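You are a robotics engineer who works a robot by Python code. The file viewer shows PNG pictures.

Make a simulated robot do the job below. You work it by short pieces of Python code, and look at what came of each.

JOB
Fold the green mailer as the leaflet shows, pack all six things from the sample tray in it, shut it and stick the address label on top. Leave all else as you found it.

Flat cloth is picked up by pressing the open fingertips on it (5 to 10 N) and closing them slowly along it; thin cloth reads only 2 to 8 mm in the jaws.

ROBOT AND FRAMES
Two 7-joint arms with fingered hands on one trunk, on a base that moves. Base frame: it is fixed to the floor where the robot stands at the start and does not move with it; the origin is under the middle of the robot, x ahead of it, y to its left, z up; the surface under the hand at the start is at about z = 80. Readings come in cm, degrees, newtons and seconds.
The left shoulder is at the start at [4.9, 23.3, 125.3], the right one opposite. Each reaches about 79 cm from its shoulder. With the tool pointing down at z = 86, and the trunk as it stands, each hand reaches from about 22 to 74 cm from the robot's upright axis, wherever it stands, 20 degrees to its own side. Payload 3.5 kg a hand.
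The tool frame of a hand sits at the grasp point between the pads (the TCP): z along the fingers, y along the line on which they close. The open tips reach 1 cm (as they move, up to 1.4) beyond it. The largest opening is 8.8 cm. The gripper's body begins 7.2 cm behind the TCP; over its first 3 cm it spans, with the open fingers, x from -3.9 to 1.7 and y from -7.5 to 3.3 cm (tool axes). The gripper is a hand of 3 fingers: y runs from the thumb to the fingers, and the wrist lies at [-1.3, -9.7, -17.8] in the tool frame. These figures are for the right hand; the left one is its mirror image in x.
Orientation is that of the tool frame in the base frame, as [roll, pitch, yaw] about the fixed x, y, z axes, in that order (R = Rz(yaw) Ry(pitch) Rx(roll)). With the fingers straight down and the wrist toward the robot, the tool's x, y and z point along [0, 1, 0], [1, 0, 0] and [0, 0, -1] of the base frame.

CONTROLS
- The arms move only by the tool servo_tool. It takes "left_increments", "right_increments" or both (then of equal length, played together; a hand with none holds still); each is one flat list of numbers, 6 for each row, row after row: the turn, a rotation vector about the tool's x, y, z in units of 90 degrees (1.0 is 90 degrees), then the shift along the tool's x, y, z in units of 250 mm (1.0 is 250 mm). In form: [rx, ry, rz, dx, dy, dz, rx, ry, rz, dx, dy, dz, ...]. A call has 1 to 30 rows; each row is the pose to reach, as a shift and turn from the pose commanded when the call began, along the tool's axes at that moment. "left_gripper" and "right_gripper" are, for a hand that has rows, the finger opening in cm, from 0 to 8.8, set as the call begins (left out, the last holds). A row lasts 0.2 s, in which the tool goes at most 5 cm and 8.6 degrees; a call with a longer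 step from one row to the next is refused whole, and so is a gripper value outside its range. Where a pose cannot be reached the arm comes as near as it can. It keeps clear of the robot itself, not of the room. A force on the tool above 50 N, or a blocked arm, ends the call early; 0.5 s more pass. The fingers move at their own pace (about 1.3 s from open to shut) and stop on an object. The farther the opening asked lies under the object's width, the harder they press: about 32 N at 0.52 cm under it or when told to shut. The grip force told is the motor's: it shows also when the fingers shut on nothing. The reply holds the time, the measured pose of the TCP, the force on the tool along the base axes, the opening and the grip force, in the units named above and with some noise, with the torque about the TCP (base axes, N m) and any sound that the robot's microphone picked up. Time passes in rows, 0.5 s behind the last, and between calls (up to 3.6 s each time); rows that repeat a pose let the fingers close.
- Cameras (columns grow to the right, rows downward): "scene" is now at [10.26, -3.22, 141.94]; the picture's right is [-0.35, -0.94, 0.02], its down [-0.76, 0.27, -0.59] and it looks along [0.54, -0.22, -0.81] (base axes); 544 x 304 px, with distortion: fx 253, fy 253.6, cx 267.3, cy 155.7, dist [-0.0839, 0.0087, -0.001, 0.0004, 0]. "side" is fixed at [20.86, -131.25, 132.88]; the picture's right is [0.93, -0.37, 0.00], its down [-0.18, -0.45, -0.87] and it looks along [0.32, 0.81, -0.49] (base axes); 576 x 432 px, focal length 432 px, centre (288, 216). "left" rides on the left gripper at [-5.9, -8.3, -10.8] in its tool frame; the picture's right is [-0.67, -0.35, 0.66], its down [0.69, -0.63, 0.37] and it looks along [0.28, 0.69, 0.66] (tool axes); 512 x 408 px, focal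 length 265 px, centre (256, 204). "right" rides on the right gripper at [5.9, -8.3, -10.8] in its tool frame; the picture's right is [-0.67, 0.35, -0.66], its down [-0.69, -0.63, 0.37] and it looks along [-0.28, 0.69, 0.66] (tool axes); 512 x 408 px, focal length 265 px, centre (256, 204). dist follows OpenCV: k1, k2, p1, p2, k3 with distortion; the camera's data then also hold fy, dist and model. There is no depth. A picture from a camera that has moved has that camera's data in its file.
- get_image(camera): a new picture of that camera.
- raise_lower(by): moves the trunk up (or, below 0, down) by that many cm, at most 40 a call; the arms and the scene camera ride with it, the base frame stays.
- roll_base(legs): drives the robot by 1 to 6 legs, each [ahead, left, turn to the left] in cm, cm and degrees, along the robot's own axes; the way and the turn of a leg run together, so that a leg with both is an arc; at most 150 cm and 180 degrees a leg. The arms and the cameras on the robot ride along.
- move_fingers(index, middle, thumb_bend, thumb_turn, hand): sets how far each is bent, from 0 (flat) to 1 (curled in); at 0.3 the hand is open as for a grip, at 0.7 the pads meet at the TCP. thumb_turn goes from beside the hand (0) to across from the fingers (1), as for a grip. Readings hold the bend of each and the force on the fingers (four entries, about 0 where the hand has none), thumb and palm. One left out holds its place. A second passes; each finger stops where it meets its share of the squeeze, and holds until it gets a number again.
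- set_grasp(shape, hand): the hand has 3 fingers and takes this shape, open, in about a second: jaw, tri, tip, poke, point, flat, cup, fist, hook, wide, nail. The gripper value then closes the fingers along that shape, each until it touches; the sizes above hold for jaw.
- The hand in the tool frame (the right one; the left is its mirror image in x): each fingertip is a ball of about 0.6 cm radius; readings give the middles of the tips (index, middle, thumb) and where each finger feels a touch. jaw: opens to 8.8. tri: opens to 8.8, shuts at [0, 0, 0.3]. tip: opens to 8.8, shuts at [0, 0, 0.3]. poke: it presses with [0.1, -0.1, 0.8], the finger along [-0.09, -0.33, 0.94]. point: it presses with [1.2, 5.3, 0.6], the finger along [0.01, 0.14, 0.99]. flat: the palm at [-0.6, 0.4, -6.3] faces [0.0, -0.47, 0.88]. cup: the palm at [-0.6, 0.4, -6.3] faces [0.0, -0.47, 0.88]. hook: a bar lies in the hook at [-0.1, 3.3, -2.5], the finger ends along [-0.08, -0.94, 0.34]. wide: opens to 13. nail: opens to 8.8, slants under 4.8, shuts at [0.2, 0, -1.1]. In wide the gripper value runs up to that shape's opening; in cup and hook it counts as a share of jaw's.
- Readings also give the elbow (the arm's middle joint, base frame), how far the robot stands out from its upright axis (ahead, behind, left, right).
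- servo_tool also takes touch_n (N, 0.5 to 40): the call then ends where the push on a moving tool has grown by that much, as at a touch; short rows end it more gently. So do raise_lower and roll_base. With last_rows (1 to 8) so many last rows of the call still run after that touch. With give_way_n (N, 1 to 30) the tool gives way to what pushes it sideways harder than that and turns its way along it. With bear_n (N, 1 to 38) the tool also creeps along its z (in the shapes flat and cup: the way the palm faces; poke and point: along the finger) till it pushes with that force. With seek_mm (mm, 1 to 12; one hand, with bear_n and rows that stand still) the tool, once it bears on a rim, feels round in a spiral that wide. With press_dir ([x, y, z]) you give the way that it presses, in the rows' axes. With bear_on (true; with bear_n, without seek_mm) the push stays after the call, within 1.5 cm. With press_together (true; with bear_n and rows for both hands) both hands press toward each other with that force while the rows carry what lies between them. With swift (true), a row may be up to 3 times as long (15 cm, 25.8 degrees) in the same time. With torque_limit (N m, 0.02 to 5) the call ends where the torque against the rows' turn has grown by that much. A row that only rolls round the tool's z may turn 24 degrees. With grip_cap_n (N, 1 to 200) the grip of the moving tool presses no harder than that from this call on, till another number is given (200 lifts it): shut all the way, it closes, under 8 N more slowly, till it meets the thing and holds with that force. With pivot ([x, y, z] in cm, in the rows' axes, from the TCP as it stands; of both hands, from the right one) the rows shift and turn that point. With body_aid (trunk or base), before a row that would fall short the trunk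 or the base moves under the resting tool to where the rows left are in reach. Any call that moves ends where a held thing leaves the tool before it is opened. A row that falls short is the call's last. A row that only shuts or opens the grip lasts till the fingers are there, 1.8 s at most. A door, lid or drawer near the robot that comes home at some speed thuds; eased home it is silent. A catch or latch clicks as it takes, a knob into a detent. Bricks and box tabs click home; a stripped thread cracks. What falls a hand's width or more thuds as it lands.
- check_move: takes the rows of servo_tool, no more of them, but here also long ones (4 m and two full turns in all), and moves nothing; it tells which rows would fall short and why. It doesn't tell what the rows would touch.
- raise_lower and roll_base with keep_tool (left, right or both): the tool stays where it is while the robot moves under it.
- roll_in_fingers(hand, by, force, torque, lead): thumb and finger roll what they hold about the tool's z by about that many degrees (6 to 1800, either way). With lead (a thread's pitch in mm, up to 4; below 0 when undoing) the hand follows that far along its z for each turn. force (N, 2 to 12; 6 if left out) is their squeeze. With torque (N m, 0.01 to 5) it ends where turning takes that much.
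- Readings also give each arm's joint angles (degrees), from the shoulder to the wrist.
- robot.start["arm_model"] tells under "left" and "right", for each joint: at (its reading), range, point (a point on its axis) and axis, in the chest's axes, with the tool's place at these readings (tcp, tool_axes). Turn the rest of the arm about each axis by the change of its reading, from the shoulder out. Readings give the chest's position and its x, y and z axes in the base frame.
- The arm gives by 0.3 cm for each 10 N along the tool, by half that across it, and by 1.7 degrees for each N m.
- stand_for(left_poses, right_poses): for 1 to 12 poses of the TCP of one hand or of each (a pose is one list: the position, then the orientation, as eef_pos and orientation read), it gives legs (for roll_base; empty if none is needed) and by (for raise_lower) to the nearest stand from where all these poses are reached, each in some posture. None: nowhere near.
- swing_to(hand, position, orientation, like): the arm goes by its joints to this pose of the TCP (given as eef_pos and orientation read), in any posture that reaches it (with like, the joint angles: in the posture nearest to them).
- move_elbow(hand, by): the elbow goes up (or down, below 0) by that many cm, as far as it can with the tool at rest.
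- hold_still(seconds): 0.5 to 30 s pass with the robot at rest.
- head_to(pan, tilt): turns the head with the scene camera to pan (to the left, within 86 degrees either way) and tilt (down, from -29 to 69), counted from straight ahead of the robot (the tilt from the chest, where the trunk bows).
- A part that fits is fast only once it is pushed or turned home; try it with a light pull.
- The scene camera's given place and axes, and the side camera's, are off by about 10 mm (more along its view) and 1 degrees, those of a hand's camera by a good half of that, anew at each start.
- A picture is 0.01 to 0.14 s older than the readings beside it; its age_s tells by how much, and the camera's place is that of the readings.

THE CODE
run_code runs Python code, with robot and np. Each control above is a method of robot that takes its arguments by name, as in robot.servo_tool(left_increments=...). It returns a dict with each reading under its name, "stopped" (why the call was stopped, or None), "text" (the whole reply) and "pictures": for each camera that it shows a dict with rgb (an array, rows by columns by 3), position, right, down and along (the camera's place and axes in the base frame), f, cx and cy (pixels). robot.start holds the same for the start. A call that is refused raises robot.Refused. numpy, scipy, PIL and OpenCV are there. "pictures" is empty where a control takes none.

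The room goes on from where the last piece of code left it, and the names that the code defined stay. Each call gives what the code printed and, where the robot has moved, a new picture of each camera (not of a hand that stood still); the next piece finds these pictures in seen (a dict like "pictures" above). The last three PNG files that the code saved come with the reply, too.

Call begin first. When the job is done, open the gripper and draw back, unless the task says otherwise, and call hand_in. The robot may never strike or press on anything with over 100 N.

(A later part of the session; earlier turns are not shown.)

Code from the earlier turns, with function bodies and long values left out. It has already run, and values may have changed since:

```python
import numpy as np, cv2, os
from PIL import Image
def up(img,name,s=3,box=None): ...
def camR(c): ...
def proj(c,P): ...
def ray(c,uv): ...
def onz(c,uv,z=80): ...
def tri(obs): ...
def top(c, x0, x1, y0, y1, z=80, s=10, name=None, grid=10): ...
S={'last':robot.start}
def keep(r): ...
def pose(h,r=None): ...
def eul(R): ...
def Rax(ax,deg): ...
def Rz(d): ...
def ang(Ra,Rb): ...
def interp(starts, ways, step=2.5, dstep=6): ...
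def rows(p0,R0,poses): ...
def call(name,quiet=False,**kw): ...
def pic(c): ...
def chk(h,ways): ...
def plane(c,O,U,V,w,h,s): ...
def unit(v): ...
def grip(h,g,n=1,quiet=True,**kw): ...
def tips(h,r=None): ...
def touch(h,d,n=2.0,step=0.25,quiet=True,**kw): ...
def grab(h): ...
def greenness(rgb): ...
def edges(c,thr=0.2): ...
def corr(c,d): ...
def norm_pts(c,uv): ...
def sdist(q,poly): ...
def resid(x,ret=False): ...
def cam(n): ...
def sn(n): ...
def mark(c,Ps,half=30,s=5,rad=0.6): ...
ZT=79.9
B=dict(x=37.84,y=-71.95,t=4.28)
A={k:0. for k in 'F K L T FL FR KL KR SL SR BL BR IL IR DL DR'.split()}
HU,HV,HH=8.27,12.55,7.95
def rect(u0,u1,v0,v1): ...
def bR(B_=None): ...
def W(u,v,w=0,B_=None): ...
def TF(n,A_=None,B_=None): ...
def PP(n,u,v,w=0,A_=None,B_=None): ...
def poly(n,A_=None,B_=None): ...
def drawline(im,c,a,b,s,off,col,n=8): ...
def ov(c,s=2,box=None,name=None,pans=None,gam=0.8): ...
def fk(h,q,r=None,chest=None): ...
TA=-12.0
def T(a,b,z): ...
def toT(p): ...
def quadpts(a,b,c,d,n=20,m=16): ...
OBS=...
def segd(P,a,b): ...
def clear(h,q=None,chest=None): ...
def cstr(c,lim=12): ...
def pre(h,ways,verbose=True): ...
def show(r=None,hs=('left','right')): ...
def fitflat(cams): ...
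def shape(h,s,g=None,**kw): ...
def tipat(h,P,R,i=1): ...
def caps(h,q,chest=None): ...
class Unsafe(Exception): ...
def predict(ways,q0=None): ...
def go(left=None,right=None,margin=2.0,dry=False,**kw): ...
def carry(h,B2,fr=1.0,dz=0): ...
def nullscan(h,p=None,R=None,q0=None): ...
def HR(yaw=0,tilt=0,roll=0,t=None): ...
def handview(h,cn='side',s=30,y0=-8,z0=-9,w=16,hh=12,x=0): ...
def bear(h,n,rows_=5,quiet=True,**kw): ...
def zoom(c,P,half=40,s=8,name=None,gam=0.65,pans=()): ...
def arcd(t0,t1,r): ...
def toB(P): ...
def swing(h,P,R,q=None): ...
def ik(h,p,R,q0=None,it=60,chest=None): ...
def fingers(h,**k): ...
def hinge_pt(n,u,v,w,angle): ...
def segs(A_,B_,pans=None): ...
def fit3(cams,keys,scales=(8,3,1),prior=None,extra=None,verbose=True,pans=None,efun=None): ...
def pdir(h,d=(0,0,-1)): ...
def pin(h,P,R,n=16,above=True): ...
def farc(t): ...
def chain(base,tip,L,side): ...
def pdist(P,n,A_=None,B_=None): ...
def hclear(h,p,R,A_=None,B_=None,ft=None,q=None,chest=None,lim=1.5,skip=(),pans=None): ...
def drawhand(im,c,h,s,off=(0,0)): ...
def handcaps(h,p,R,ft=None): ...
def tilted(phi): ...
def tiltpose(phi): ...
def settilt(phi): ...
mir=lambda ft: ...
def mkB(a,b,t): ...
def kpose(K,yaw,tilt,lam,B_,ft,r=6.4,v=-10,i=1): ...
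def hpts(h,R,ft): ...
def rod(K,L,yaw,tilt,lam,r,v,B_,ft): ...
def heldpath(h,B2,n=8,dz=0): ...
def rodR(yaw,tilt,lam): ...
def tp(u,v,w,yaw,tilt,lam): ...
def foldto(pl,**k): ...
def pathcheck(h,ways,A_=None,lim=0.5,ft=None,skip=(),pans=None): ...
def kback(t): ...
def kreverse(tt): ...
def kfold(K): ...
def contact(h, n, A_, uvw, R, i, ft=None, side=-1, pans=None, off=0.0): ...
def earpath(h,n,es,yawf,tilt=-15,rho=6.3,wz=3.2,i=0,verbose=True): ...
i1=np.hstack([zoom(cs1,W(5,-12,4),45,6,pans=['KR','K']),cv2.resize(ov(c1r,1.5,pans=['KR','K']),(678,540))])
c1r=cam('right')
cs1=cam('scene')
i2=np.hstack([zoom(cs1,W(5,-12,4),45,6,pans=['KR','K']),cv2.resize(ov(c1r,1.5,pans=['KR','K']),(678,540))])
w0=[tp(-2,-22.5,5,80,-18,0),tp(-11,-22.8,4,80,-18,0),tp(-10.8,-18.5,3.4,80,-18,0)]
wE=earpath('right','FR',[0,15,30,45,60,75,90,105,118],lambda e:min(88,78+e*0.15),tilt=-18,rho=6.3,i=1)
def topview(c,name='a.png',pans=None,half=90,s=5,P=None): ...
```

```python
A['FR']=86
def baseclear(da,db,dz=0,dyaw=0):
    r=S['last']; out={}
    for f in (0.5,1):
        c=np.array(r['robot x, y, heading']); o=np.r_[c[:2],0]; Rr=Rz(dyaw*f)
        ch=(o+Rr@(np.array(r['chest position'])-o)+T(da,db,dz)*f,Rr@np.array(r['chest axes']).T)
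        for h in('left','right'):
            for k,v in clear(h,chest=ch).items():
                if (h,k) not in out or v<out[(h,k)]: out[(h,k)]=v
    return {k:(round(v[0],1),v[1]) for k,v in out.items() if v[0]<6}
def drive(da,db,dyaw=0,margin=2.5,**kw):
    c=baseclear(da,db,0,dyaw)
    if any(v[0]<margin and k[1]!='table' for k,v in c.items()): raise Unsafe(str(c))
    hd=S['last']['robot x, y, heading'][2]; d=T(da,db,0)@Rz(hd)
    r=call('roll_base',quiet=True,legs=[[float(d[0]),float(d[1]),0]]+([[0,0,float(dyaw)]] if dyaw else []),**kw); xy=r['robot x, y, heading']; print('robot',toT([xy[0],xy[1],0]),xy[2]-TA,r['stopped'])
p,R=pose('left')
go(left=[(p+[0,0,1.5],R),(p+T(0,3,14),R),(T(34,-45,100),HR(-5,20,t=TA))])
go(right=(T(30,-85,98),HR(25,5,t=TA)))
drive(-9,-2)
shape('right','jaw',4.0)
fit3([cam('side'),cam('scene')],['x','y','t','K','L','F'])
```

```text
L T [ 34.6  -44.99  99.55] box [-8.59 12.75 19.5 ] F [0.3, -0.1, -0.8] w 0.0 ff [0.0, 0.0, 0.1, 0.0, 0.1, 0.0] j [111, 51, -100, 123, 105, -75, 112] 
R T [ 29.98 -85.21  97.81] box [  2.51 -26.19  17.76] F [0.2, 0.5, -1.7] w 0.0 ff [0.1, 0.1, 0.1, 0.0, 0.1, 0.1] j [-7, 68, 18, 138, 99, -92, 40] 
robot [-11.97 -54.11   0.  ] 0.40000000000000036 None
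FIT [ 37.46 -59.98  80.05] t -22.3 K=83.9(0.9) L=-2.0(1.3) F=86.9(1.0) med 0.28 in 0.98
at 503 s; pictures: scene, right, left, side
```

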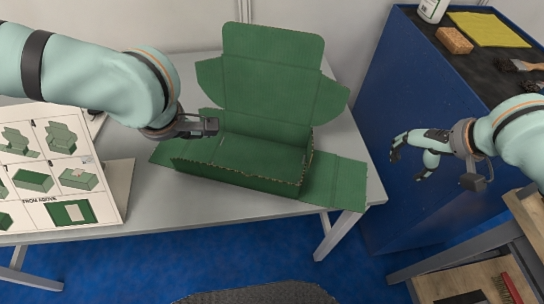

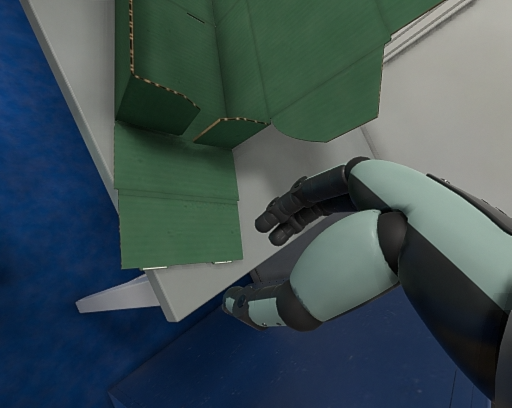

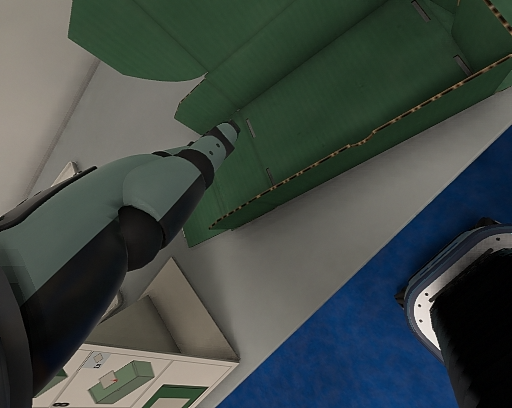

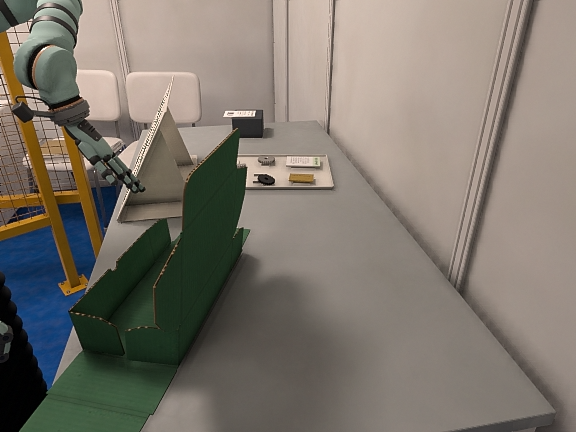

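```python
go(left=(T(19,-36,104),HR(-10,20,t=TA)))
def pinchF(h,v,tilt=3,yaw=0,cap=28,r=6.4):
    R=HR(yaw,tilt);P=PP('F',-HU-r,v,-0.1); w=[(P+[0,0,6],R),(P,R)]
    pc=pathcheck(h,w,lim=0.3)
    if pc: print('PATH',pc)
    go(**{h:w},quiet=True)
    grip(h,0,grip_cap_n=12);grip(h,0,grip_cap_n=cap);show(hs=(h,))
go(right=(T(26,-70,95),HR(0,5,t=TA)),quiet=True)
pinchF('right',-4.5,yaw=4)
go(right=heldpath('right',mkB(39,-65,-10),dz=0.2),step=0.6,dstep=2,quiet=True);B.update(mkB(39,-65,-16))
fit3([cam('side'),cam('scene')],['x','y','t','K','L','F'],scales=(20,8,3,1))
go(right=heldpath('right',mkB(40,-67,18)),step=0.6,dstep=2);B.update(mkB(40,-67,18))
fit3([cam('side'),cam('scene')],['x','y','t','K','L','F'],scales=(20,8,3,1))
```

```text
L T [ 19.15 -36.22 104.05] box [-25.95  15.04  24.  ] F [0.3, 0.4, -0.6] w 0.0 ff [0.0, 0.1, 0.0, 0.0, 0.0, 0.0] j [153, 65, -146, 143, 101, -42, 89] 
R T [ 27.48 -60.68  86.43] box [-8.97 -4.43  6.38] F [0.43, -0.08, 0.24] w 0.12 ff [13.7, 10.0, 0.0, 0.0, 23.5, 0.0] j [53, 32, -67, 119, 74, -137, 153] 
FIT [ 38.2  -64.86  80.05] t -12.1 K=80.5(1.0) L=0.7(1.4) F=91.6(0.8) med 0.40 in 0.89
R T [ 34.01 -74.19  86.79] box [ -2.15 -10.     6.74] F [0.3, -1.1, 0.4] w 0.11 ff [16.4, 10.0, 0.0, 0.0, 26.3, 0.0] j [49, 65, -61, 116, 61, -62, 63] 
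FIT [ 41.06 -68.07  80.05] t 10.7 K=83.9(0.9) L=-3.3(1.2) F=64.1(0.7) med 0.52 in 0.93
at 520 s; pictures: scene, right, left, side
```

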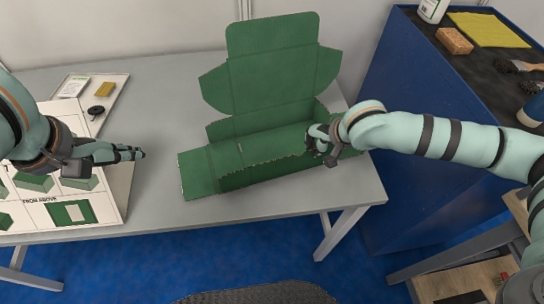

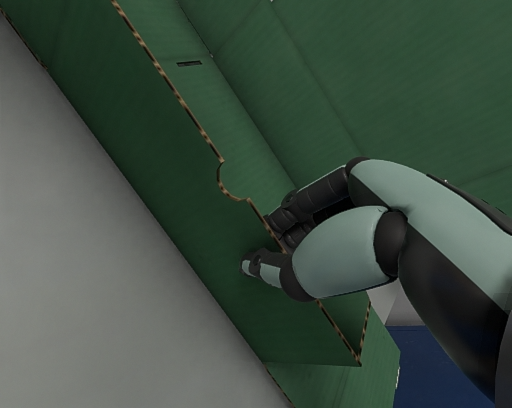

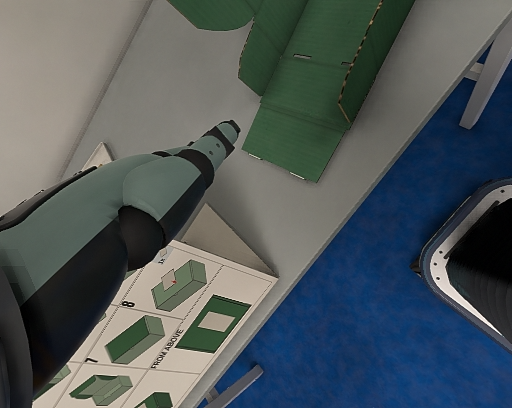

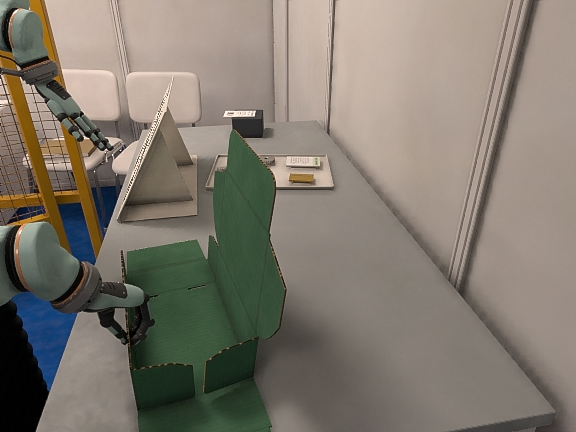

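```python
cs=cam('side');cl=cam('left');cc=cam('scene');A['F']=80
fit3([cs,cc,cl],['x','y','t','p','K','L','F'],scales=(8,3,1))
Image.fromarray(np.hstack([ov(cs,2.4,(90,120,310,432))[:740],cv2.resize(ov(cl,2.5,(200,0,450,220)),(840,740))])).save('a.png')
```

```text
FIT [ 41.02 -68.18  80.21] t 10.8 p=1.1(0.4) K=83.9(0.7) L=-1.7(1.0) F=79.2(11.9) med 0.53 in 0.84
at 520 s; pictures: a.png
```

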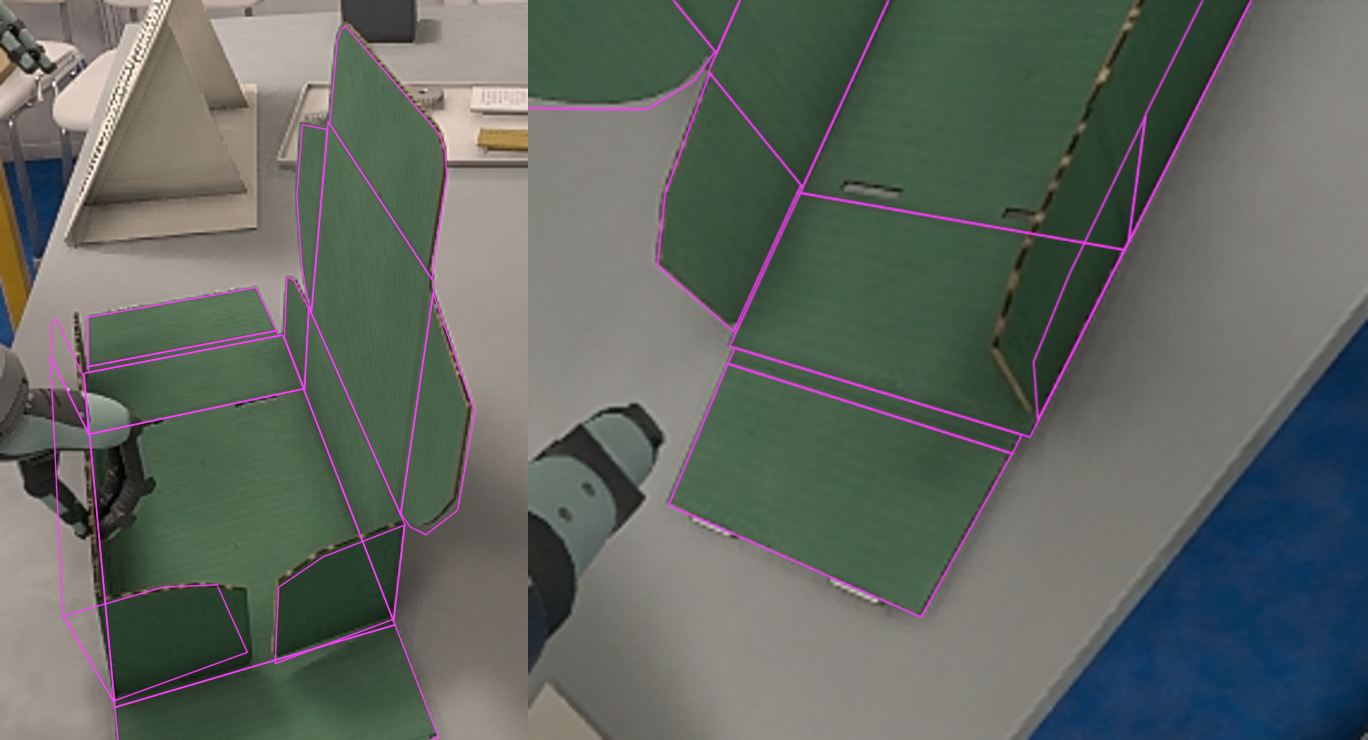

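```python
_edges=edges
def brown(c):
    f=c['rgb'].astype(np.float32); g=greenness(c['rgb']); R_,G_,B_=f[...,0],f[...,1],f[...,2]
    gm=(g>0.2)&(G_>B_*1.15); near=cv2.blur(gm.astype(np.float32),(9,9))>0.22
    m=(R_>G_*0.97)&(R_>B_*1.35)&(G_>B_*1.18)&(R_>45)&near
    ys,xs=np.nonzero(m); P=np.c_[xs,ys].astype(float)
    if len(P)>250: P=P[np.random.RandomState(0).choice(len(P),250,replace=False)]
    return P
def edges(c,thr=0.2):
    try: e=_edges(c,thr).reshape(-1,2)
    except Exception: e=np.zeros((0,2))
    return np.vstack([e,brown(c)])
A['F']=91;B['p']=0
fit3([cs,cc,cl],['x','y','t','K','L','F','FR','KR'],scales=(4,2,1))
go(right=heldpath('right',mkB(40.5,-67,50)),step=0.6,dstep=2);B.update(mkB(40.5,-67,50))
cs=cam('side');cl=cam('left');cc=cam('scene')
fit3([cs,cc,cl],['x','y','t'],scales=(20,8,3,1));fit3([cs,cc,cl],['x','y','t','K','L','F','FR','KR'],scales=(4,2,1))
im=ov(cs,2,(60,100,400,432));
for x_,y_ in brown(cs): cv2.circle(im,(int((x_-60+.5)*2),int((y_-100+.5)*2)),1,(255,255,0),-1)
Image.fromarray(im).save('a.png')
```

```text
FIT [ 41.07 -68.17  80.05] t 10.7 K=83.8(0.6) L=-3.2(0.9) F=93.9(0.4) FR=97.5(4.1) KR=82.1(1.8) med 1.07 in 0.57
R T [ 38.89 -75.95  86.7 ] box [-3.58 -7.24  6.65] F [0.3, 0.5, -0.3] w 0.08 ff [17.0, 9.1, 0.0, 0.1, 25.9, 0.0] j [55, 62, -61, 91, 108, -54, -17] 
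FIT [ 41.3  -67.18  80.05] t 47.6  med 1.47 in 0.51
FIT [ 41.32 -67.07  80.05] t 47.4 K=83.9(0.5) L=-2.2(0.7) F=92.6(0.4) FR=96.0(2.9) KR=81.5(0.8) med 1.25 in 0.54
at 525 s; pictures: scene, right, side, a.png
```

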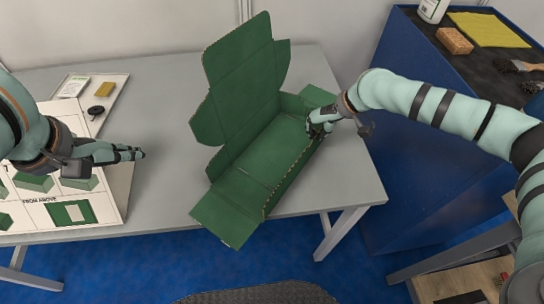

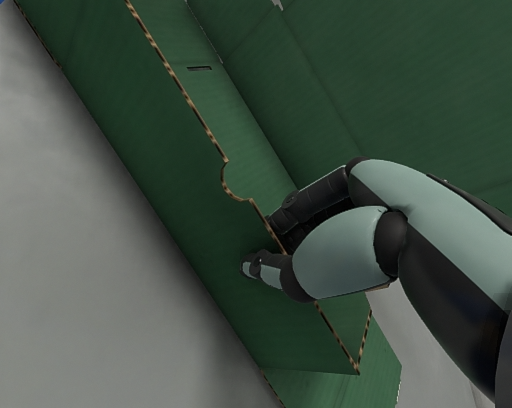

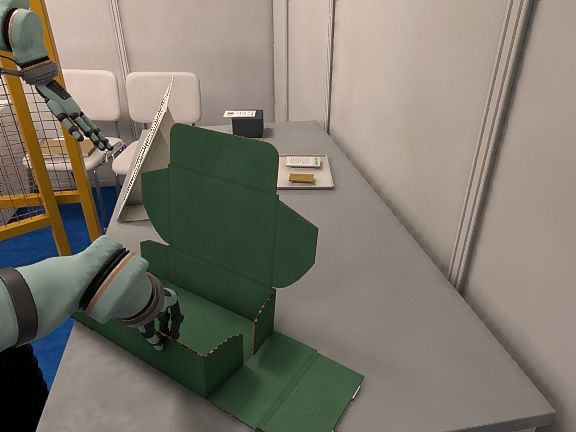

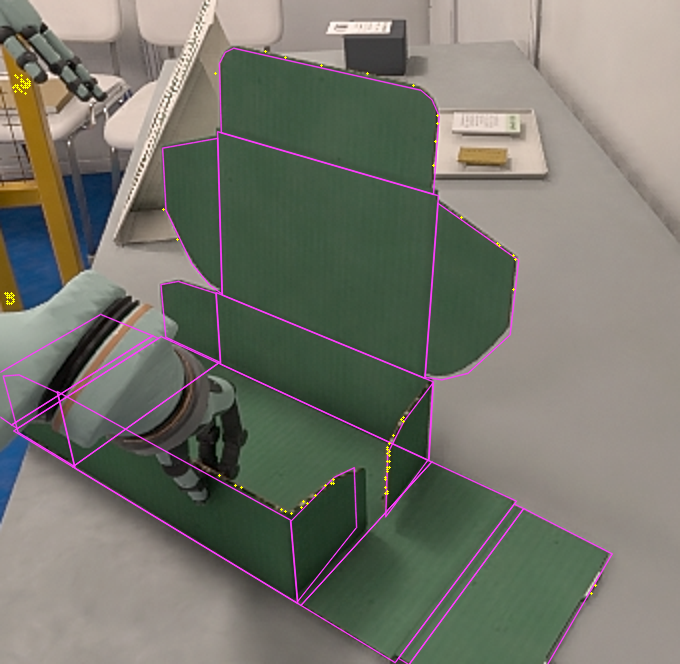

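```python
def brown(c):
    f=c['rgb'].astype(np.float32); g=greenness(c['rgb']); R_,G_,B_=f[...,0],f[...,1],f[...,2]
    gm=(g>0.2)&(G_>B_*1.15)&(G_>R_*1.15); near=cv2.blur(gm.astype(np.float32),(9,9))>0.22
    m=(R_>G_*0.97)&(R_>B_*1.35)&(G_>B_*1.18)&(R_>45)&near
    ys,xs=np.nonzero(m); P=np.c_[xs,ys].astype(float)
    if len(P)>250: P=P[np.random.RandomState(0).choice(len(P),250,replace=False)]
    return P
A['FR']=88
grip('right',3.5);grip('right',3.5)
p,R=pose('right');go(right=[(p+[0,0,8],R),(W(-7,-4,16),HR(-8,15))],quiet=True)
shape('right','flat')
def pinflat(h,u,v,yaw=0,tilt=20,n=15):
    R=HR(yaw,tilt);w=[tipat(h,W(u,v,9),R),tipat(h,W(u,v,1.7),R)]
    pc=pathcheck(h,w,lim=0.3)
    if pc: print('PATH',pc)
    go(**{h:w},quiet=True);touch(h,[0,0,-2.5],7,step=0.2)
    bear(h,n,14,quiet=False,bear_on=True,press_dir=pdir(h))
pinflat('right',0.6,-4,-5,21)
fit3([cam('side'),cam('scene'),cam('left')],['x','y','t','K','L','F'],scales=(6,2,1))
def tpL(u,v,w,yaw,tilt,lam=0,i=1):
    R=bR()@Rz(-(yaw-90))@Rax([0,-1,0],lam)@HR(-90,tilt,t=0); return (W(u,v,w)-R@np.array(S['last']['left_fingertips'][i]),R)
P,R=tpL(4,25,14,75,-10)
q,e=ik('left',P,R,[5,40,5,110,100,-90,-30]);print(q,e,cstr(clear('left',q)))
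q0=np.array(S['last']['left_joint angles'])
for f in np.linspace(0,1,7):
    qq=q0+(q-q0)*f; _,p_,R_,_=fk('left',qq); print(toT(p_),cstr(clear('left',qq)),hclear('left',p_,R_,q=qq,lim=3))
```

```text
R T [ 37.63 -74.51  81.82] box [-7.98 -2.32  1.77] F [-1.66, -1.21, 13.16] w 8.06 ff [0.0, 14.5, 0.0, 0.0, 0.1, 0.0] j [63, 54, -75, 90, 89, -61, 25] table:5.5(palm)
FIT [ 41.3  -67.04  80.05] t 47.7 K=84.4(0.4) L=-1.7(0.6) F=93.0(0.3) med 0.66 in 0.85
[ -14.9   -20.05  -18.74  139.23   27.86 -101.14    1.54] 4.568178383692918 table:6.0(upper)
[ 18.93 -35.9  104.21]  {}
[ 14.98 -39.46  95.76]  {}
[  7.46 -49.09  90.54]  {}
[  0.8  -61.67  94.21] leaflet:10.2(upper) {}
[  5.13 -69.06 103.71] table:9.5(upper) {}
[ 18.76 -63.12 103.73] table:4.1(upper) {}
[ 20.49 -45.69  87.91] table:6.0(upper) {}
at 539 s; pictures: scene, right, side
```

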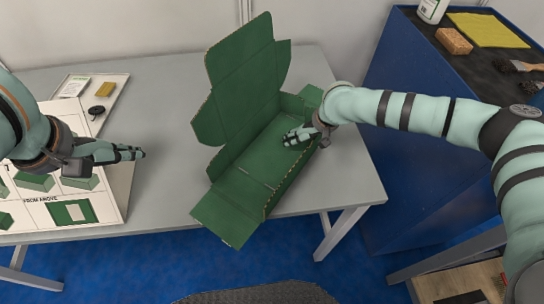

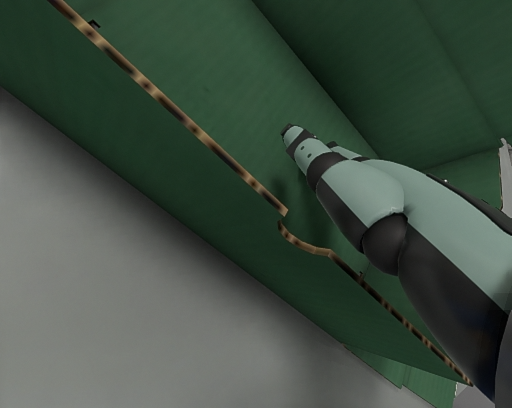

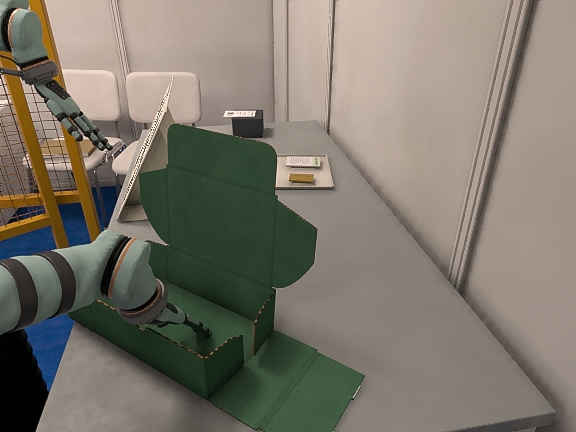

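```python
drive(-9,0,keep_tool='right');show()
bear('right',15,8,quiet=False,bear_on=True,press_dir=pdir('right'))
fit3([cam('side'),cam('scene')],['x','y','t','K','L','F'],scales=(6,2,1))
w=[tpL(8,27,16,80,5),tpL(12,23,6,88,-15)]
print(pathcheck('left',w));print(go(left=w,dry=True));print(chk('left',w)[:400])
```

```text
robot [-21.1 -54.1   0. ] 0.09999999999999964 None
L T [ 10.15 -35.98 103.98] box [ 1.99 43.95 23.93] F [-0.3, 0.0, -0.1] w 0.0 ff [0.1, 0.0, 0.0, 0.0, 0.0, 0.0] j [153, 65, -146, 143, 101, -42, 89] 
R T [ 37.71 -74.45  81.85] box [-7.9  -2.34  1.8 ] F [0.6, 0.0, 15.3] w 8.06 ff [0.0, 14.6, 0.1, 0.0, 0.1, 0.0] j [68, 40, -71, 58, 101, -65, 5] table:5.6(palm)
R T [ 37.7  -74.45  81.89] box [-7.9  -2.33  1.84] F [0.51, -0.4, 14.93] w 8.06 ff [0.0, 15.0, 0.1, 0.0, 0.0, 0.1] j [68, 40, -71, 58, 101, -65, 5] table:5.7(palm)
FIT [ 41.21 -67.01  80.05] t 47.8 K=82.8(0.8) L=-0.1(1.1) F=93.4(0.5) med 0.50 in 0.92
{}
DRY left ikerr 0.0 [  70   63 -104  109  -10  -26  110] leaflet:6.6(flange) table:7.3(palm) mutual 29.2
[]
every row is in reach
left fingertips at the last pose, as now bent (base frame): [[20.6, -48.9, 86.3], [22.7, -48.5, 86.1], [16.4, -47.5, 87.1]]
at 544 s; pictures: scene, left, side
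```

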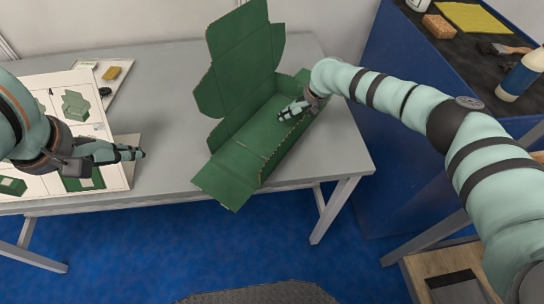

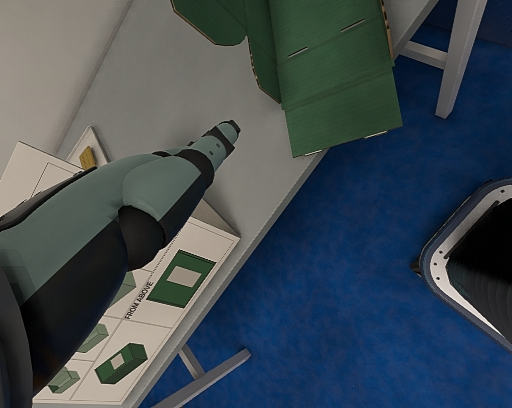

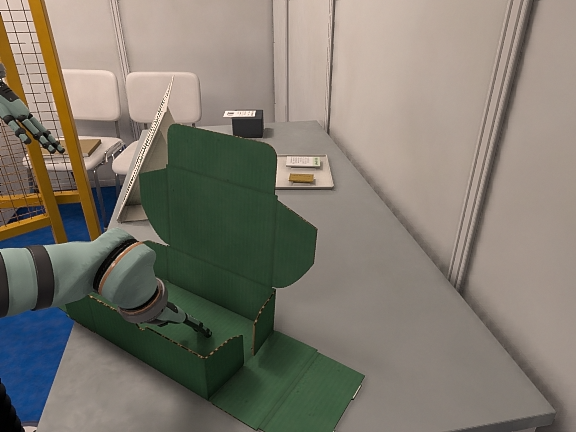

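```python
go(left=w[0])
nullscan('left')
```

```text
L T [ 18.27 -38.87  95.1 ] box [ 5.43 35.9  15.05] F [0.1, -0.9, 0.4] w 0.0 ff [0.0, 0.1, 0.0, 0.1, 0.1, 0.1] j [113, 67, -124, 133, 55, -42, 92] 
-8 [  2.66  -6.4  115.44] [ 60  68 -61 133  76 -77  71]  0.0
-7 [  3.16  -6.49 117.83] [ 66  71 -69 133  74 -72  73]  0.0
-6 [  3.62  -6.78 120.07] [ 73  72 -77 133  72 -67  75]  0.0
-5 [  4.05  -7.24 122.19] [ 80  73 -85 134  70 -63  76]  0.0
-4 [  4.46  -7.87 124.23] [ 87  73 -93 134  68 -58  78]  0.0
-3 [  4.86  -8.66 126.21] [  94   72 -101  134   65  -54   81]  0.0
-2 [  5.24  -9.64 128.17] [ 101   71 -109  133   62  -50   84]  0.0
-1 [  5.61 -10.82 130.1 ] [ 107   69 -117  133   59  -46   87]  0.0
1 [  6.27 -13.74 133.72] [ 118   64 -130  133   50  -38   97]  0.0
2 [  6.54 -15.41 135.31] [ 122   60 -136  133   44  -34  103]  0.0
3 [  6.75 -17.1  136.66] [ 126   57 -140  132   38  -31  110]  0.0
4 [  6.9  -18.76 137.79] [ 129   54 -144  132   32  -29  118]  0.0
5 [  6.98 -19.8  138.4 ] [ 130   52 -147  132   27  -28  123]  0.0
6 [  6.98 -19.79 138.41] [ 130   52 -147  132   27  -28  123]  0.0
7 [  6.98 -19.79 138.41] [ 130   52 -147  132   27  -28  123]  0.0
8 [  6.98 -19.79 138.41] [ 130   52 -147  132   27  -28  123]  0.0
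at 546 s; pictures: scene, left, side
```

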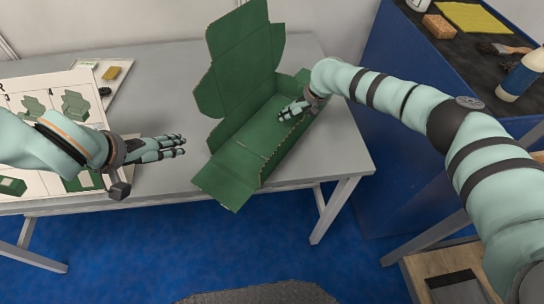

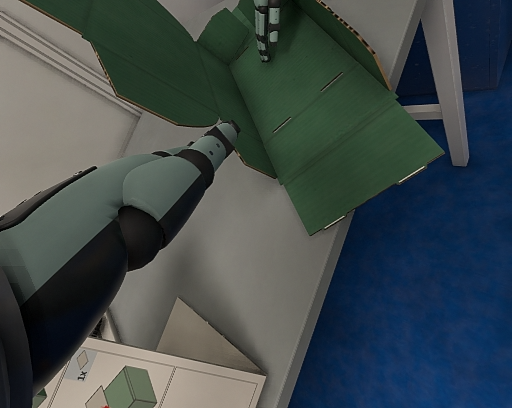

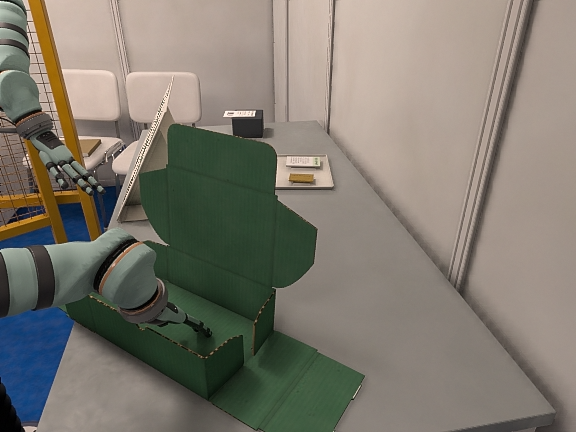

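```python
call('move_elbow',hand='left',by=-30)
w0=[tpL(13,24,6,88,-15),tpL(13.3,18.5,3.8,90,-18)]
print(pathcheck('left',w0));print(go(left=w0,dry=True))
wK=earpath('left','KL',[0,15,30,45,60,75,90,105,118],lambda e:max(75,92-e*0.25),tilt=-15,rho=6.6)
wF=earpath('left','FL',[0,15,30,45,60,75,90,105,116],lambda e:min(88,78+e*0.15),tilt=-12,rho=6.3,i=1)
```

```text
L T [ 18.34 -38.77  95.13] box [ 5.55 35.91 15.08] F [-0.8, 0.2, 0.4] w 0.0 ff [0.1, 0.0, 0.0, 0.0, 0.0, 0.1] j [34, 47, -27, 132, 84, -109, 65] 
R T [ 37.68 -74.46  81.86] box [-7.89 -2.39  1.81] F [-0.4, -0.7, 14.9] w 8.06 ff [0.0, 15.2, 0.0, 0.0, 0.0, 0.0] j [68, 40, -71, 58, 101, -65, 5] table:5.6(palm)
{}
DRY left ikerr 0.0 [ 21  30 -25  93  62 -46  -7] leaflet:3.0(wrist) table:4.7(palm) mutual 28.5
[]
0 idx1 [12.8 19.8] [ 23  31 -29  93  61 -49  -3] 0.0  {}
15 idx1 [12.8 19.8] [ 19  27 -28  98  51 -52   5] 0.0  {}
30 idx2 [11.5 18.8] [ 17  22 -27 101  42 -56  13] 0.0  {}
45 idx2 [11.5 18.8] [ 15  17 -27 103  34 -59  18] 0.0  {}
60 idx2 [11.5 18.8] [ 14  11 -27 103  26 -62  23] 0.0  {}
75 idx2 [11.5 18.9] [ 15   7 -27 101  21 -63  25] 0.0  {}
90 mid2 [11.6 16.7] [ 16   5 -28  99  20 -63  26] 0.0  {}
105 mid2 [11.6 16.9] [ 18   4 -28  96  19 -62  26] 0.0  {}
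118 mid2 [11.6 17.2] [ 20   3 -28  94  18 -62  26] 0.0  {}
0 mid2 [-11.5  18.5] [ 20  18 -59 114  12 -78  65] 0.0  {}
15 mid2 [-11.5  18.5] [ 22  22 -58 114  15 -74  63] 0.0  {}
30 mid2 [-11.5  18.5] [ 25  26 -57 113  19 -70  60] 0.0  {}
45 mid2 [-11.5  18.6] [ 28  28 -57 111  22 -65  57] 0.0  {}
60 mid2 [-11.5  18.6] [ 31  30 -58 108  26 -60  54] 0.0  {}
75 mid2 [-11.5  18.6] [ 34  30 -58 104  28 -57  52] 0.0  {}
90 mid2 [-11.5  18.6] [ 36  28 -58 101  29 -56  51] 0.0  {}
105 mid2 [-11.5  18.6] [ 38  26 -58  97  30 -56  50] 0.0  {}
116 idx2 [-11.6  16.4] [ 40  24 -58  95  30 -55  50] 0.0  {}
at 548 s; pictures: scene, side
```

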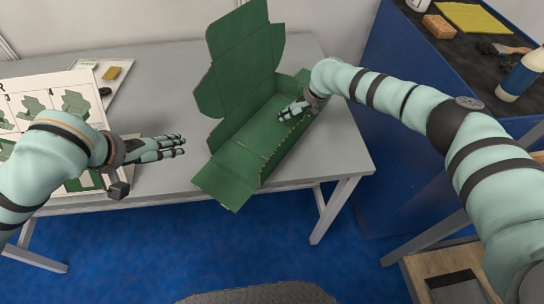

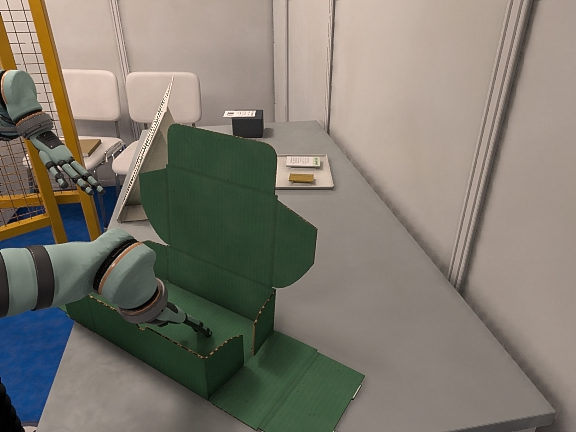

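```python
w0=[tpL(12.5,23.5,7,80,-10),tpL(13,18.8,3.8,88,-15)]
print(pathcheck('left',w0))
go(left=w0,quiet=True,step=1.6)
for k in range(0,9,3):
    r=go(left=wK[k:k+3],step=0.8,dstep=3,hold=2,quiet=True);print(r['left_finger forces'],r['left_mean force'],r['stopped'])
call('hold_still',quiet=True,seconds=1)
go(left=wK[7:3:-1],step=1.2,hold=1,quiet=True)
A['KL']=80
w0=[tpL(-2,22.5,5,80,-12),tpL(-11,22.8,4,80,-12),tpL(-10.8,18.5,3.4,80,-12)]
print(pathcheck('left',w0))
go(left=w0,quiet=True,step=1.6)
for k in range(0,9,3):
    r=go(left=wF[k:k+3],step=0.8,dstep=3,hold=2,quiet=True);print(r['left_finger forces'],r['left_mean force'],r['stopped'])
go(left=wF[7:3:-1],step=1.2,hold=1,quiet=True)
go(left=tpL(0,24,10,80,-5))
A['FL']=84
cs=cam('side');cl=cam('left');cc=cam('scene')
fit3([cs,cc,cl],['x','y','t','K','L','F','FL','KL','FR','KR'],scales=(6,3,1))
Image.fromarray(np.hstack([zoom(cc,W(0,8,4),45,7,pans=['F','K','FL','KL','base']),cv2.resize(ov(cl,2,(180,0,450,270),pans=['F','K','FL','KL','base']),(630,630))])).save('a.png')
```

```text
{}
[1.1, 0.0, 0.1, 0.0, 0.1, 0.0] [0.37, 0.95, -0.23] None
[0.7, 0.0, 0.1, 0.0, 0.0, 0.1] [0.33, 1.11, -0.4] None
[0.0, 1.1, 0.1, 0.0, 0.0, 0.0] [-0.79, 0.82, 0.13] None
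{}
[0.1, 1.0, 0.0, 0.0, 0.0, 0.0] [-1.03, -0.3, -0.37] None
[0.1, 0.6, 0.1, 0.0, 0.1, 0.0] [-0.84, 0.53, -0.25] None
[1.2, 0.0, 0.0, 0.1, 0.0, 0.0] [-0.42, 0.56, -0.11] None
L T [ 15.67 -46.99  87.8 ] box [-2.33 32.37  7.75] F [1.0, 0.0, 0.5] w 0.01 ff [0.0, 0.0, 0.1, 0.2, 0.1, 0.0] j [19, 28, -37, 132, 46, -98, 56] table:7.6(upper)
FIT [ 41.35 -67.16  80.05] t 47.7 K=85.3(0.5) L=-2.5(0.8) F=93.0(0.3) FL=87.2(7.1) KL=80.1(1.9) FR=96.0(2.6) KR=81.3(0.5) med 0.63 in 0.86
at 577 s; pictures: scene, left, side, a.png
```

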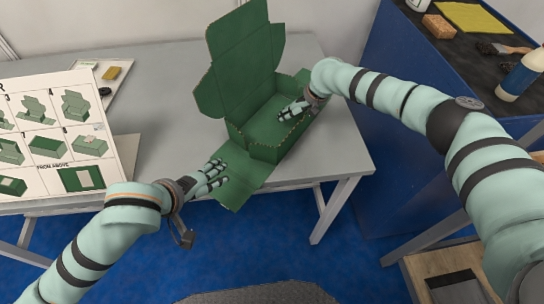

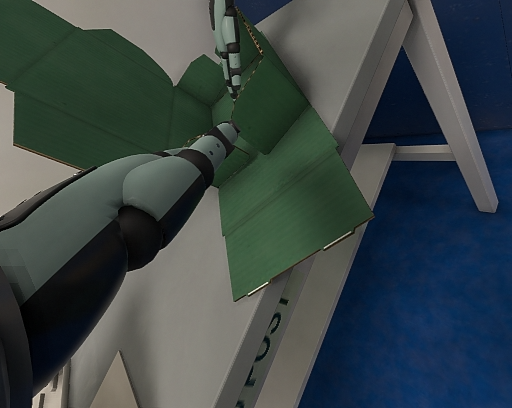

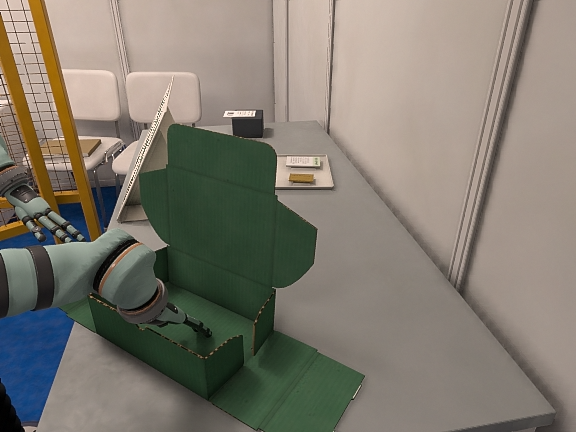

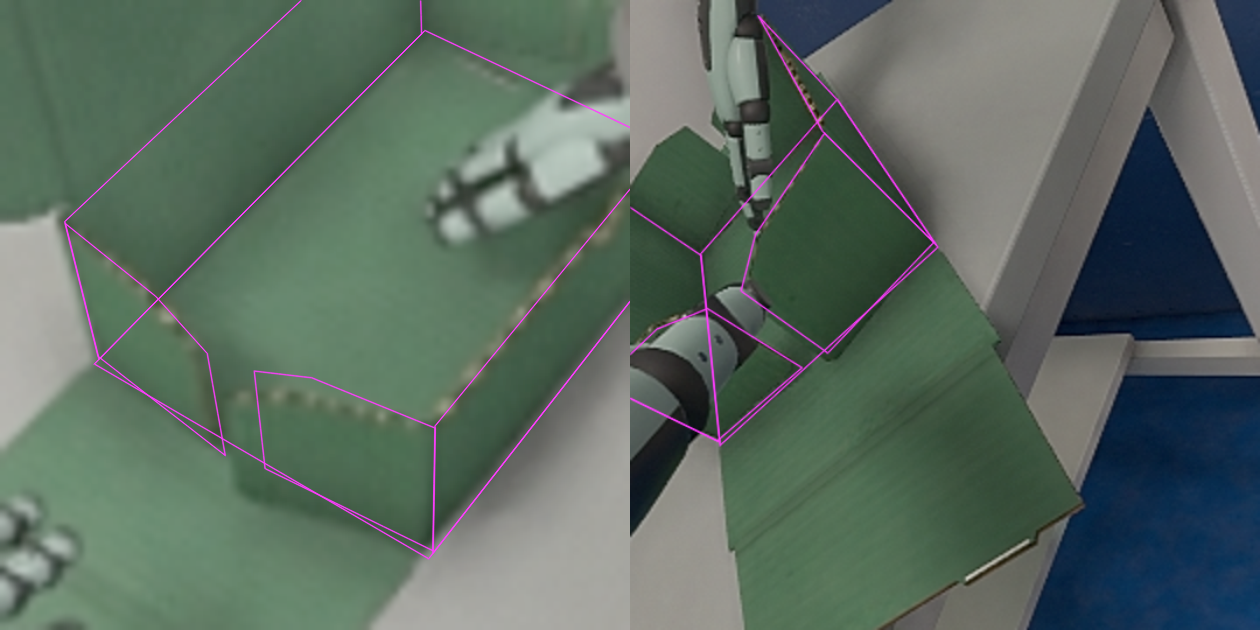

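```python
A.update(FL=78,FR=88)
def sidepath(h,seq,u=-2.5,i=1,verbose=True,yaw=90,ft=None):
    n='L' if h=='left' else 'R'; s=1 if n=='L' else -1; out=[];q=None
    for S_,psi,rho,tilt in seq:
        A_=dict(A);A_.update({'S'+n:S_,'B'+n:psi*.52,'I'+n:psi*.48})
        for k in('F','K'):
            if S_>70: A_[k+n]=max(A_[k+n],min(90,S_))
        R=HR(-s*yaw,tilt);p,R,info=contact(h,'I'+n,A_,(u,s*(21.55+rho)),R,i,ft=ft); out.append((p,R))
        if verbose:
            q,er=ik(h,p,R,q);o='right' if h=='left' else 'left'
            mut=min(segd(np.linspace(a,b,5),a2,b2).min()-r-r2 for k,a,b,r in handcaps(o,*pose(o)) for k2,a2,b2,r2 in handcaps(h,p,R,ft))
            print((S_,psi),*info,q.astype(int),'%.1f'%er,cstr({k:v for k,v in clear(h,q).items() if k!='table'},5),'mut %.1f'%mut,{k:v for k,v in hclear(h,p,R,A_,q=q,lim=0.8,ft=ft).items() if not k.startswith('I'+n+'/')})
    return out
SEQ1=[(0,0,4.2,-42),(10,10,4.2,-40),(25,18,4.4,-36),(40,22,4.5,-32),(55,25,4.5,-28),(70,25,4.5,-24),(82,27,4.5,-20),(90,32,4.6,-18),(90,50,4.8,-12),(90,70,5,-8),(90,90,5,-5)]
wS=sidepath('left',SEQ1)
w0=[tpL(-2.5,33,6,90,-25),tpL(-2.5,32,-2.2,90,-42),(wS[0][0]+[0,0,-0.6],wS[0][1])]
print(pathcheck('left',w0));print(chk('left',w0+wS)[:400])
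```

```text
(0, 0) idx1 [-4.3 29.4] [  0  24 -39  89 -13  11  21] 0.0  mut 24.6 {}
(10, 10) mid1 [-2.5 27.3] [  0  29 -41 101  -8  -1  27] 0.0  mut 23.9 {}
(25, 18) mid2 [-2.5 26. ] [  4  34 -44 113   0 -18  34] 0.0  mut 21.1 {}
(40, 22) mid2 [-2.5 26.1] [ 12  36 -46 119   9 -34  38] 0.0  mut 18.1 {}
(55, 25) mid2 [-2.5 26. ] [ 20  34 -47 120  20 -47  42] 0.0  mut 15.0 {}
(70, 25) mid2 [-2.5 26. ] [ 28  31 -47 118  28 -57  44] 0.0  mut 11.9 {}
(82, 27) mid2 [-2.5 26.1] [ 35  28 -47 113  35 -64  46] 0.0  mut 9.4 {}
(90, 32) mid2 [-2.5 26.1] [ 39  25 -48 108  38 -66  46] 0.0  mut 7.7 {}
(90, 50) mid2 [-2.5 26.4] [ 45  23 -48 104  46 -73  47] 0.0  mut 6.8 {}
(90, 70) mid2 [-2.5 26.6] [ 48  21 -49  98  50 -75  47] 0.0  mut 6.2 {}
(90, 90) mid2 [-2.5 26.6] [ 49  19 -50  94  51 -76  46] 0.0  mut 6.3 {}
{}
left hand would fall short: row 2 (row 2: the arm would meet the robot's body; short by 0.9 cm and 1.0 degrees; another posture of the arm reaches the last pose; with body_aid the robot looks for a place from which the rows are in reach)
left fingertips at the last pose, as now bent (base frame): [[18.4, -70.6, 89.9], [20.4, -70.2, 89.5], [14.4, -69.2, 91.5]]
at 577 s; pictures: scene, side
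```

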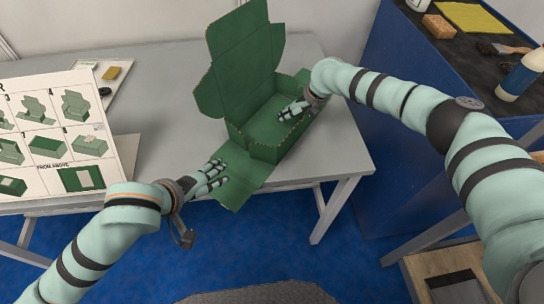

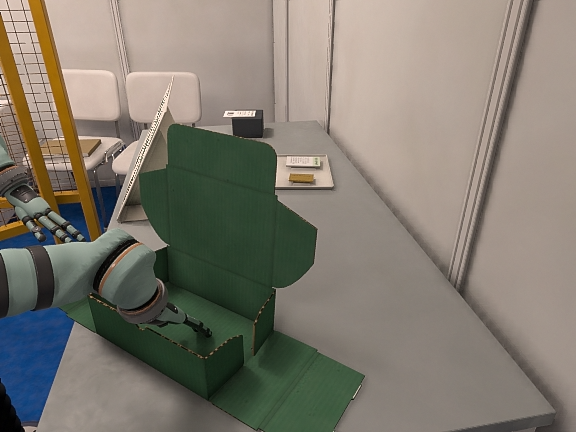

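```python
SEQ1=[(0,0,5.3,-25),(10,10,4.8,-25),(25,18,4.5,-24),(40,22,4.5,-23),(55,25,4.5,-22),(70,25,4.5,-20),(82,27,4.5,-18),(90,32,4.6,-16),(90,50,4.8,-12),(90,70,5,-8),(90,90,5,-5)]
wS=sidepath('left',SEQ1[:3],u=-0.5)+sidepath('left',SEQ1[3:],u=-0.5,verbose=False)
w0=[tpL(-0.5,32,5,90,-15),tpL(-0.5,31.6,-2.2,90,-25),(wS[0][0]+[0,0,-0.5],wS[0][1])]
print(pathcheck('left',w0));print(chk('left',w0+wS)[:400]);print(go(left=w0+wS,dry=True))
p,R=w0[-1];print(toT(p+np.array(S['last']['left_fingertips'])@R.T))
```

```text
(0, 0) idx1 [-2.3 29.5] [  5  36 -46 104  10 -18  25] 0.0  mut 25.9 {}
(10, 10) idx1 [-2.3 29.4] [  6  39 -44 113  15 -27  28] 0.0  mut 24.8 {}
(25, 18) mid2 [-0.5 26. ] [ 11  40 -44 120  22 -39  33] 0.0  mut 21.9 {}
{'IL/idx1': (0.5, '17/17')}
every row is in reach
left fingertips at the last pose, as now bent (base frame): [[20.0, -69.4, 89.9], [22.0, -69.0, 89.5], [16.0, -68.0, 91.5]]
DRY left ikerr 0.0 [ 45  16 -42  92  51 -78  38] table:-4.1(cam) mutual 9.4
[('left', 'table', (-4.077247359323451, 'cam'))]
[[ 19.19 -50.2   77.24]
 [ 21.17 -49.45  77.08]
 [ 14.78 -49.42  77.54]]
at 577 s; pictures: scene, side
```

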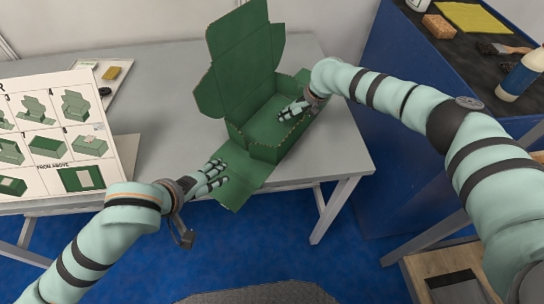

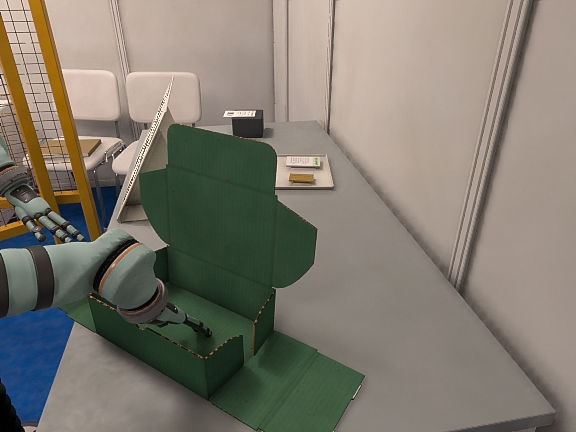

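```python
def ttop(c,a0,a1,b0,b1,z=ZT,s=16,name=None,grid=5):
    im=plane(c,T(a1,b1,z),T(0,-1,0),T(-1,0,0),b1-b0,a1-a0,s); im=(255*(im/255.)**0.8).astype(np.uint8)
    for ga in np.arange(np.ceil(a0/grid)*grid,a1,grid):
        for gb in np.arange(np.ceil(b0/grid)*grid,b1,grid): cv2.drawMarker(im,(int((b1-gb)*s),int((a1-ga)*s)),(255,0,0),cv2.MARKER_CROSS,7,1)
        cv2.putText(im,'%g'%ga,(2,int((a1-ga)*s)),0,0.45,(255,255,0),1)
    for gb in np.arange(np.ceil(b0/grid)*grid,b1,grid): cv2.putText(im,'%g'%gb,(int((b1-gb)*s)-12,12),0,0.45,(255,255,0),1)
    if name: Image.fromarray(im).save(name)
    return im
Image.fromarray(np.vstack([ttop(cl,12,32,-75,-35,s=20),ttop(cc,12,32,-75,-35,s=20)])).save('a.png')
```

```text
at 577 s; pictures: a.png
```

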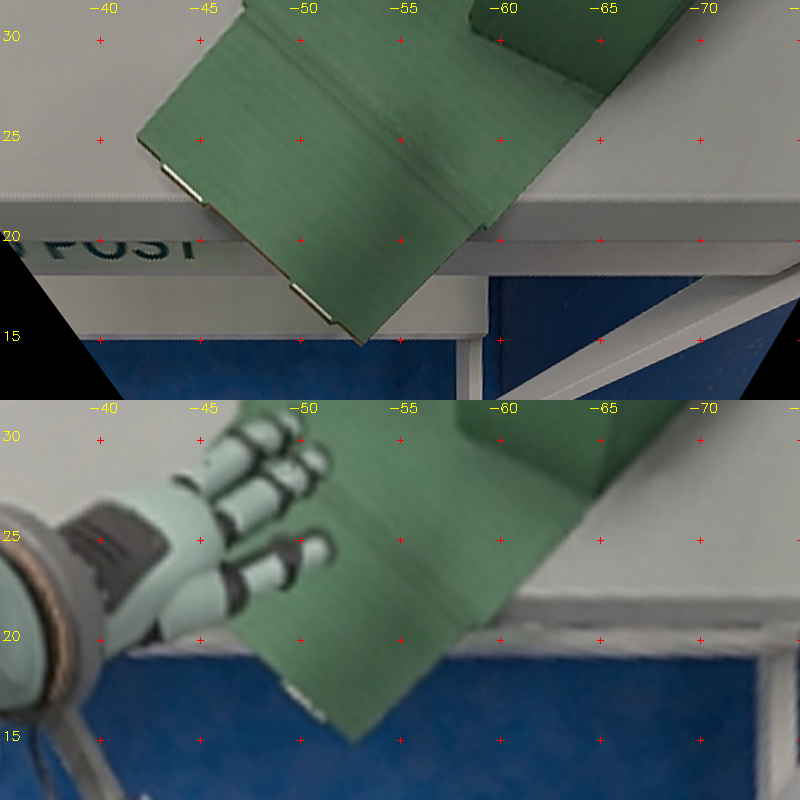

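```python
def clear(h,q=None,chest=None):
    q=S['last'][h+'_joint angles'] if q is None else q; out={}
    C=caps(h,q,chest)
    for n,P in OBS.items(): out[n]=min((float(segd(P,a,b).min()-r),k) for k,a,b,r in C)
    def td(P):
        t=toT(P); return np.linalg.norm(np.c_[np.maximum(22-t[:,0],0),np.maximum(-92-t[:,1],0),np.maximum(t[:,2]-ZT,0)],axis=1).min()
    out['table']=min((float(td(np.linspace(a,b,6))-r),k) for k,a,b,r in C)
    return out
wS=sidepath('left',SEQ1[:2],u=-2.0,verbose=False)+sidepath('left',SEQ1[2:],u=-0.5,verbose=False)
w0=[tpL(-2,32.3,5,90,-15),tpL(-2,32,-2.4,90,-25),(wS[0][0]+[0,0,-0.5],wS[0][1])]
print(chk('left',w0+wS)[:100])
go(left=w0[:2],step=1.5,quiet=True);go(left=w0[2],step=0.6,touch_n=4)
for k in (0,2,4):
    r=go(left=wS[k:k+2] if k<4 else wS[4:5],step=0.8,dstep=3,hold=2,quiet=True);print(r['left_finger forces'],r['left_mean force'],r['left_touch'],r['stopped'])
A.update(SL=55,BL=13,IL=12)
cc=cam('scene');cl=cam('left');fit3([cam('side'),cc,cl],['x','y','t','K','F','SL','BL','IL'],scales=(10,5,2,1))
Image.fromarray(np.hstack([zoom(cc,W(0,14,6),45,7,pans=['F','K','FL','KL','SL','BL','IL']),ov(cl,630/408,pans=['F','K','FL','KL','SL','BL','IL'])[:630]])).save('a.png')
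```

```text
every row is in reach
left fingertips at the last pose, as now bent (base frame): [[20.0, -69.4, 89.
L T [ 14.07 -46.23  71.97] box [-2.9  34.27 -8.08] F [0.0, -0.1, 0.5] w 0.01 ff [0.1, 0.0, 0.1, 0.0, 0.0, 0.0] j [2, 33, -44, 105, 13, -19, 19] table:6.0(palm)
[0.0, 0.7, 0.0, 0.0, 0.0, 0.0] [-0.8, -0.14, -0.49] [None, [0.94, 7.28, -4.23], None] None
[0.0, 1.2, 0.0, 0.1, 0.1, 0.0] [-0.52, 0.98, -0.28] [None, [0.64, 9.6, -1.57], None] None
[0.0, 1.0, 0.1, 0.1, 0.0, 0.1] [-0.61, 0.55, -0.71] [None, [0.64, 9.43, -1.54], None] None
FIT [ 41.31 -67.26  80.05] t 47.9 K=83.3(0.1) F=85.7(0.4) SL=60.4(0.6) BL=6.6(8.2) IL=3.8(8.6) med 0.79 in 0.73
at 590 s; pictures: scene, left, side, a.png
```

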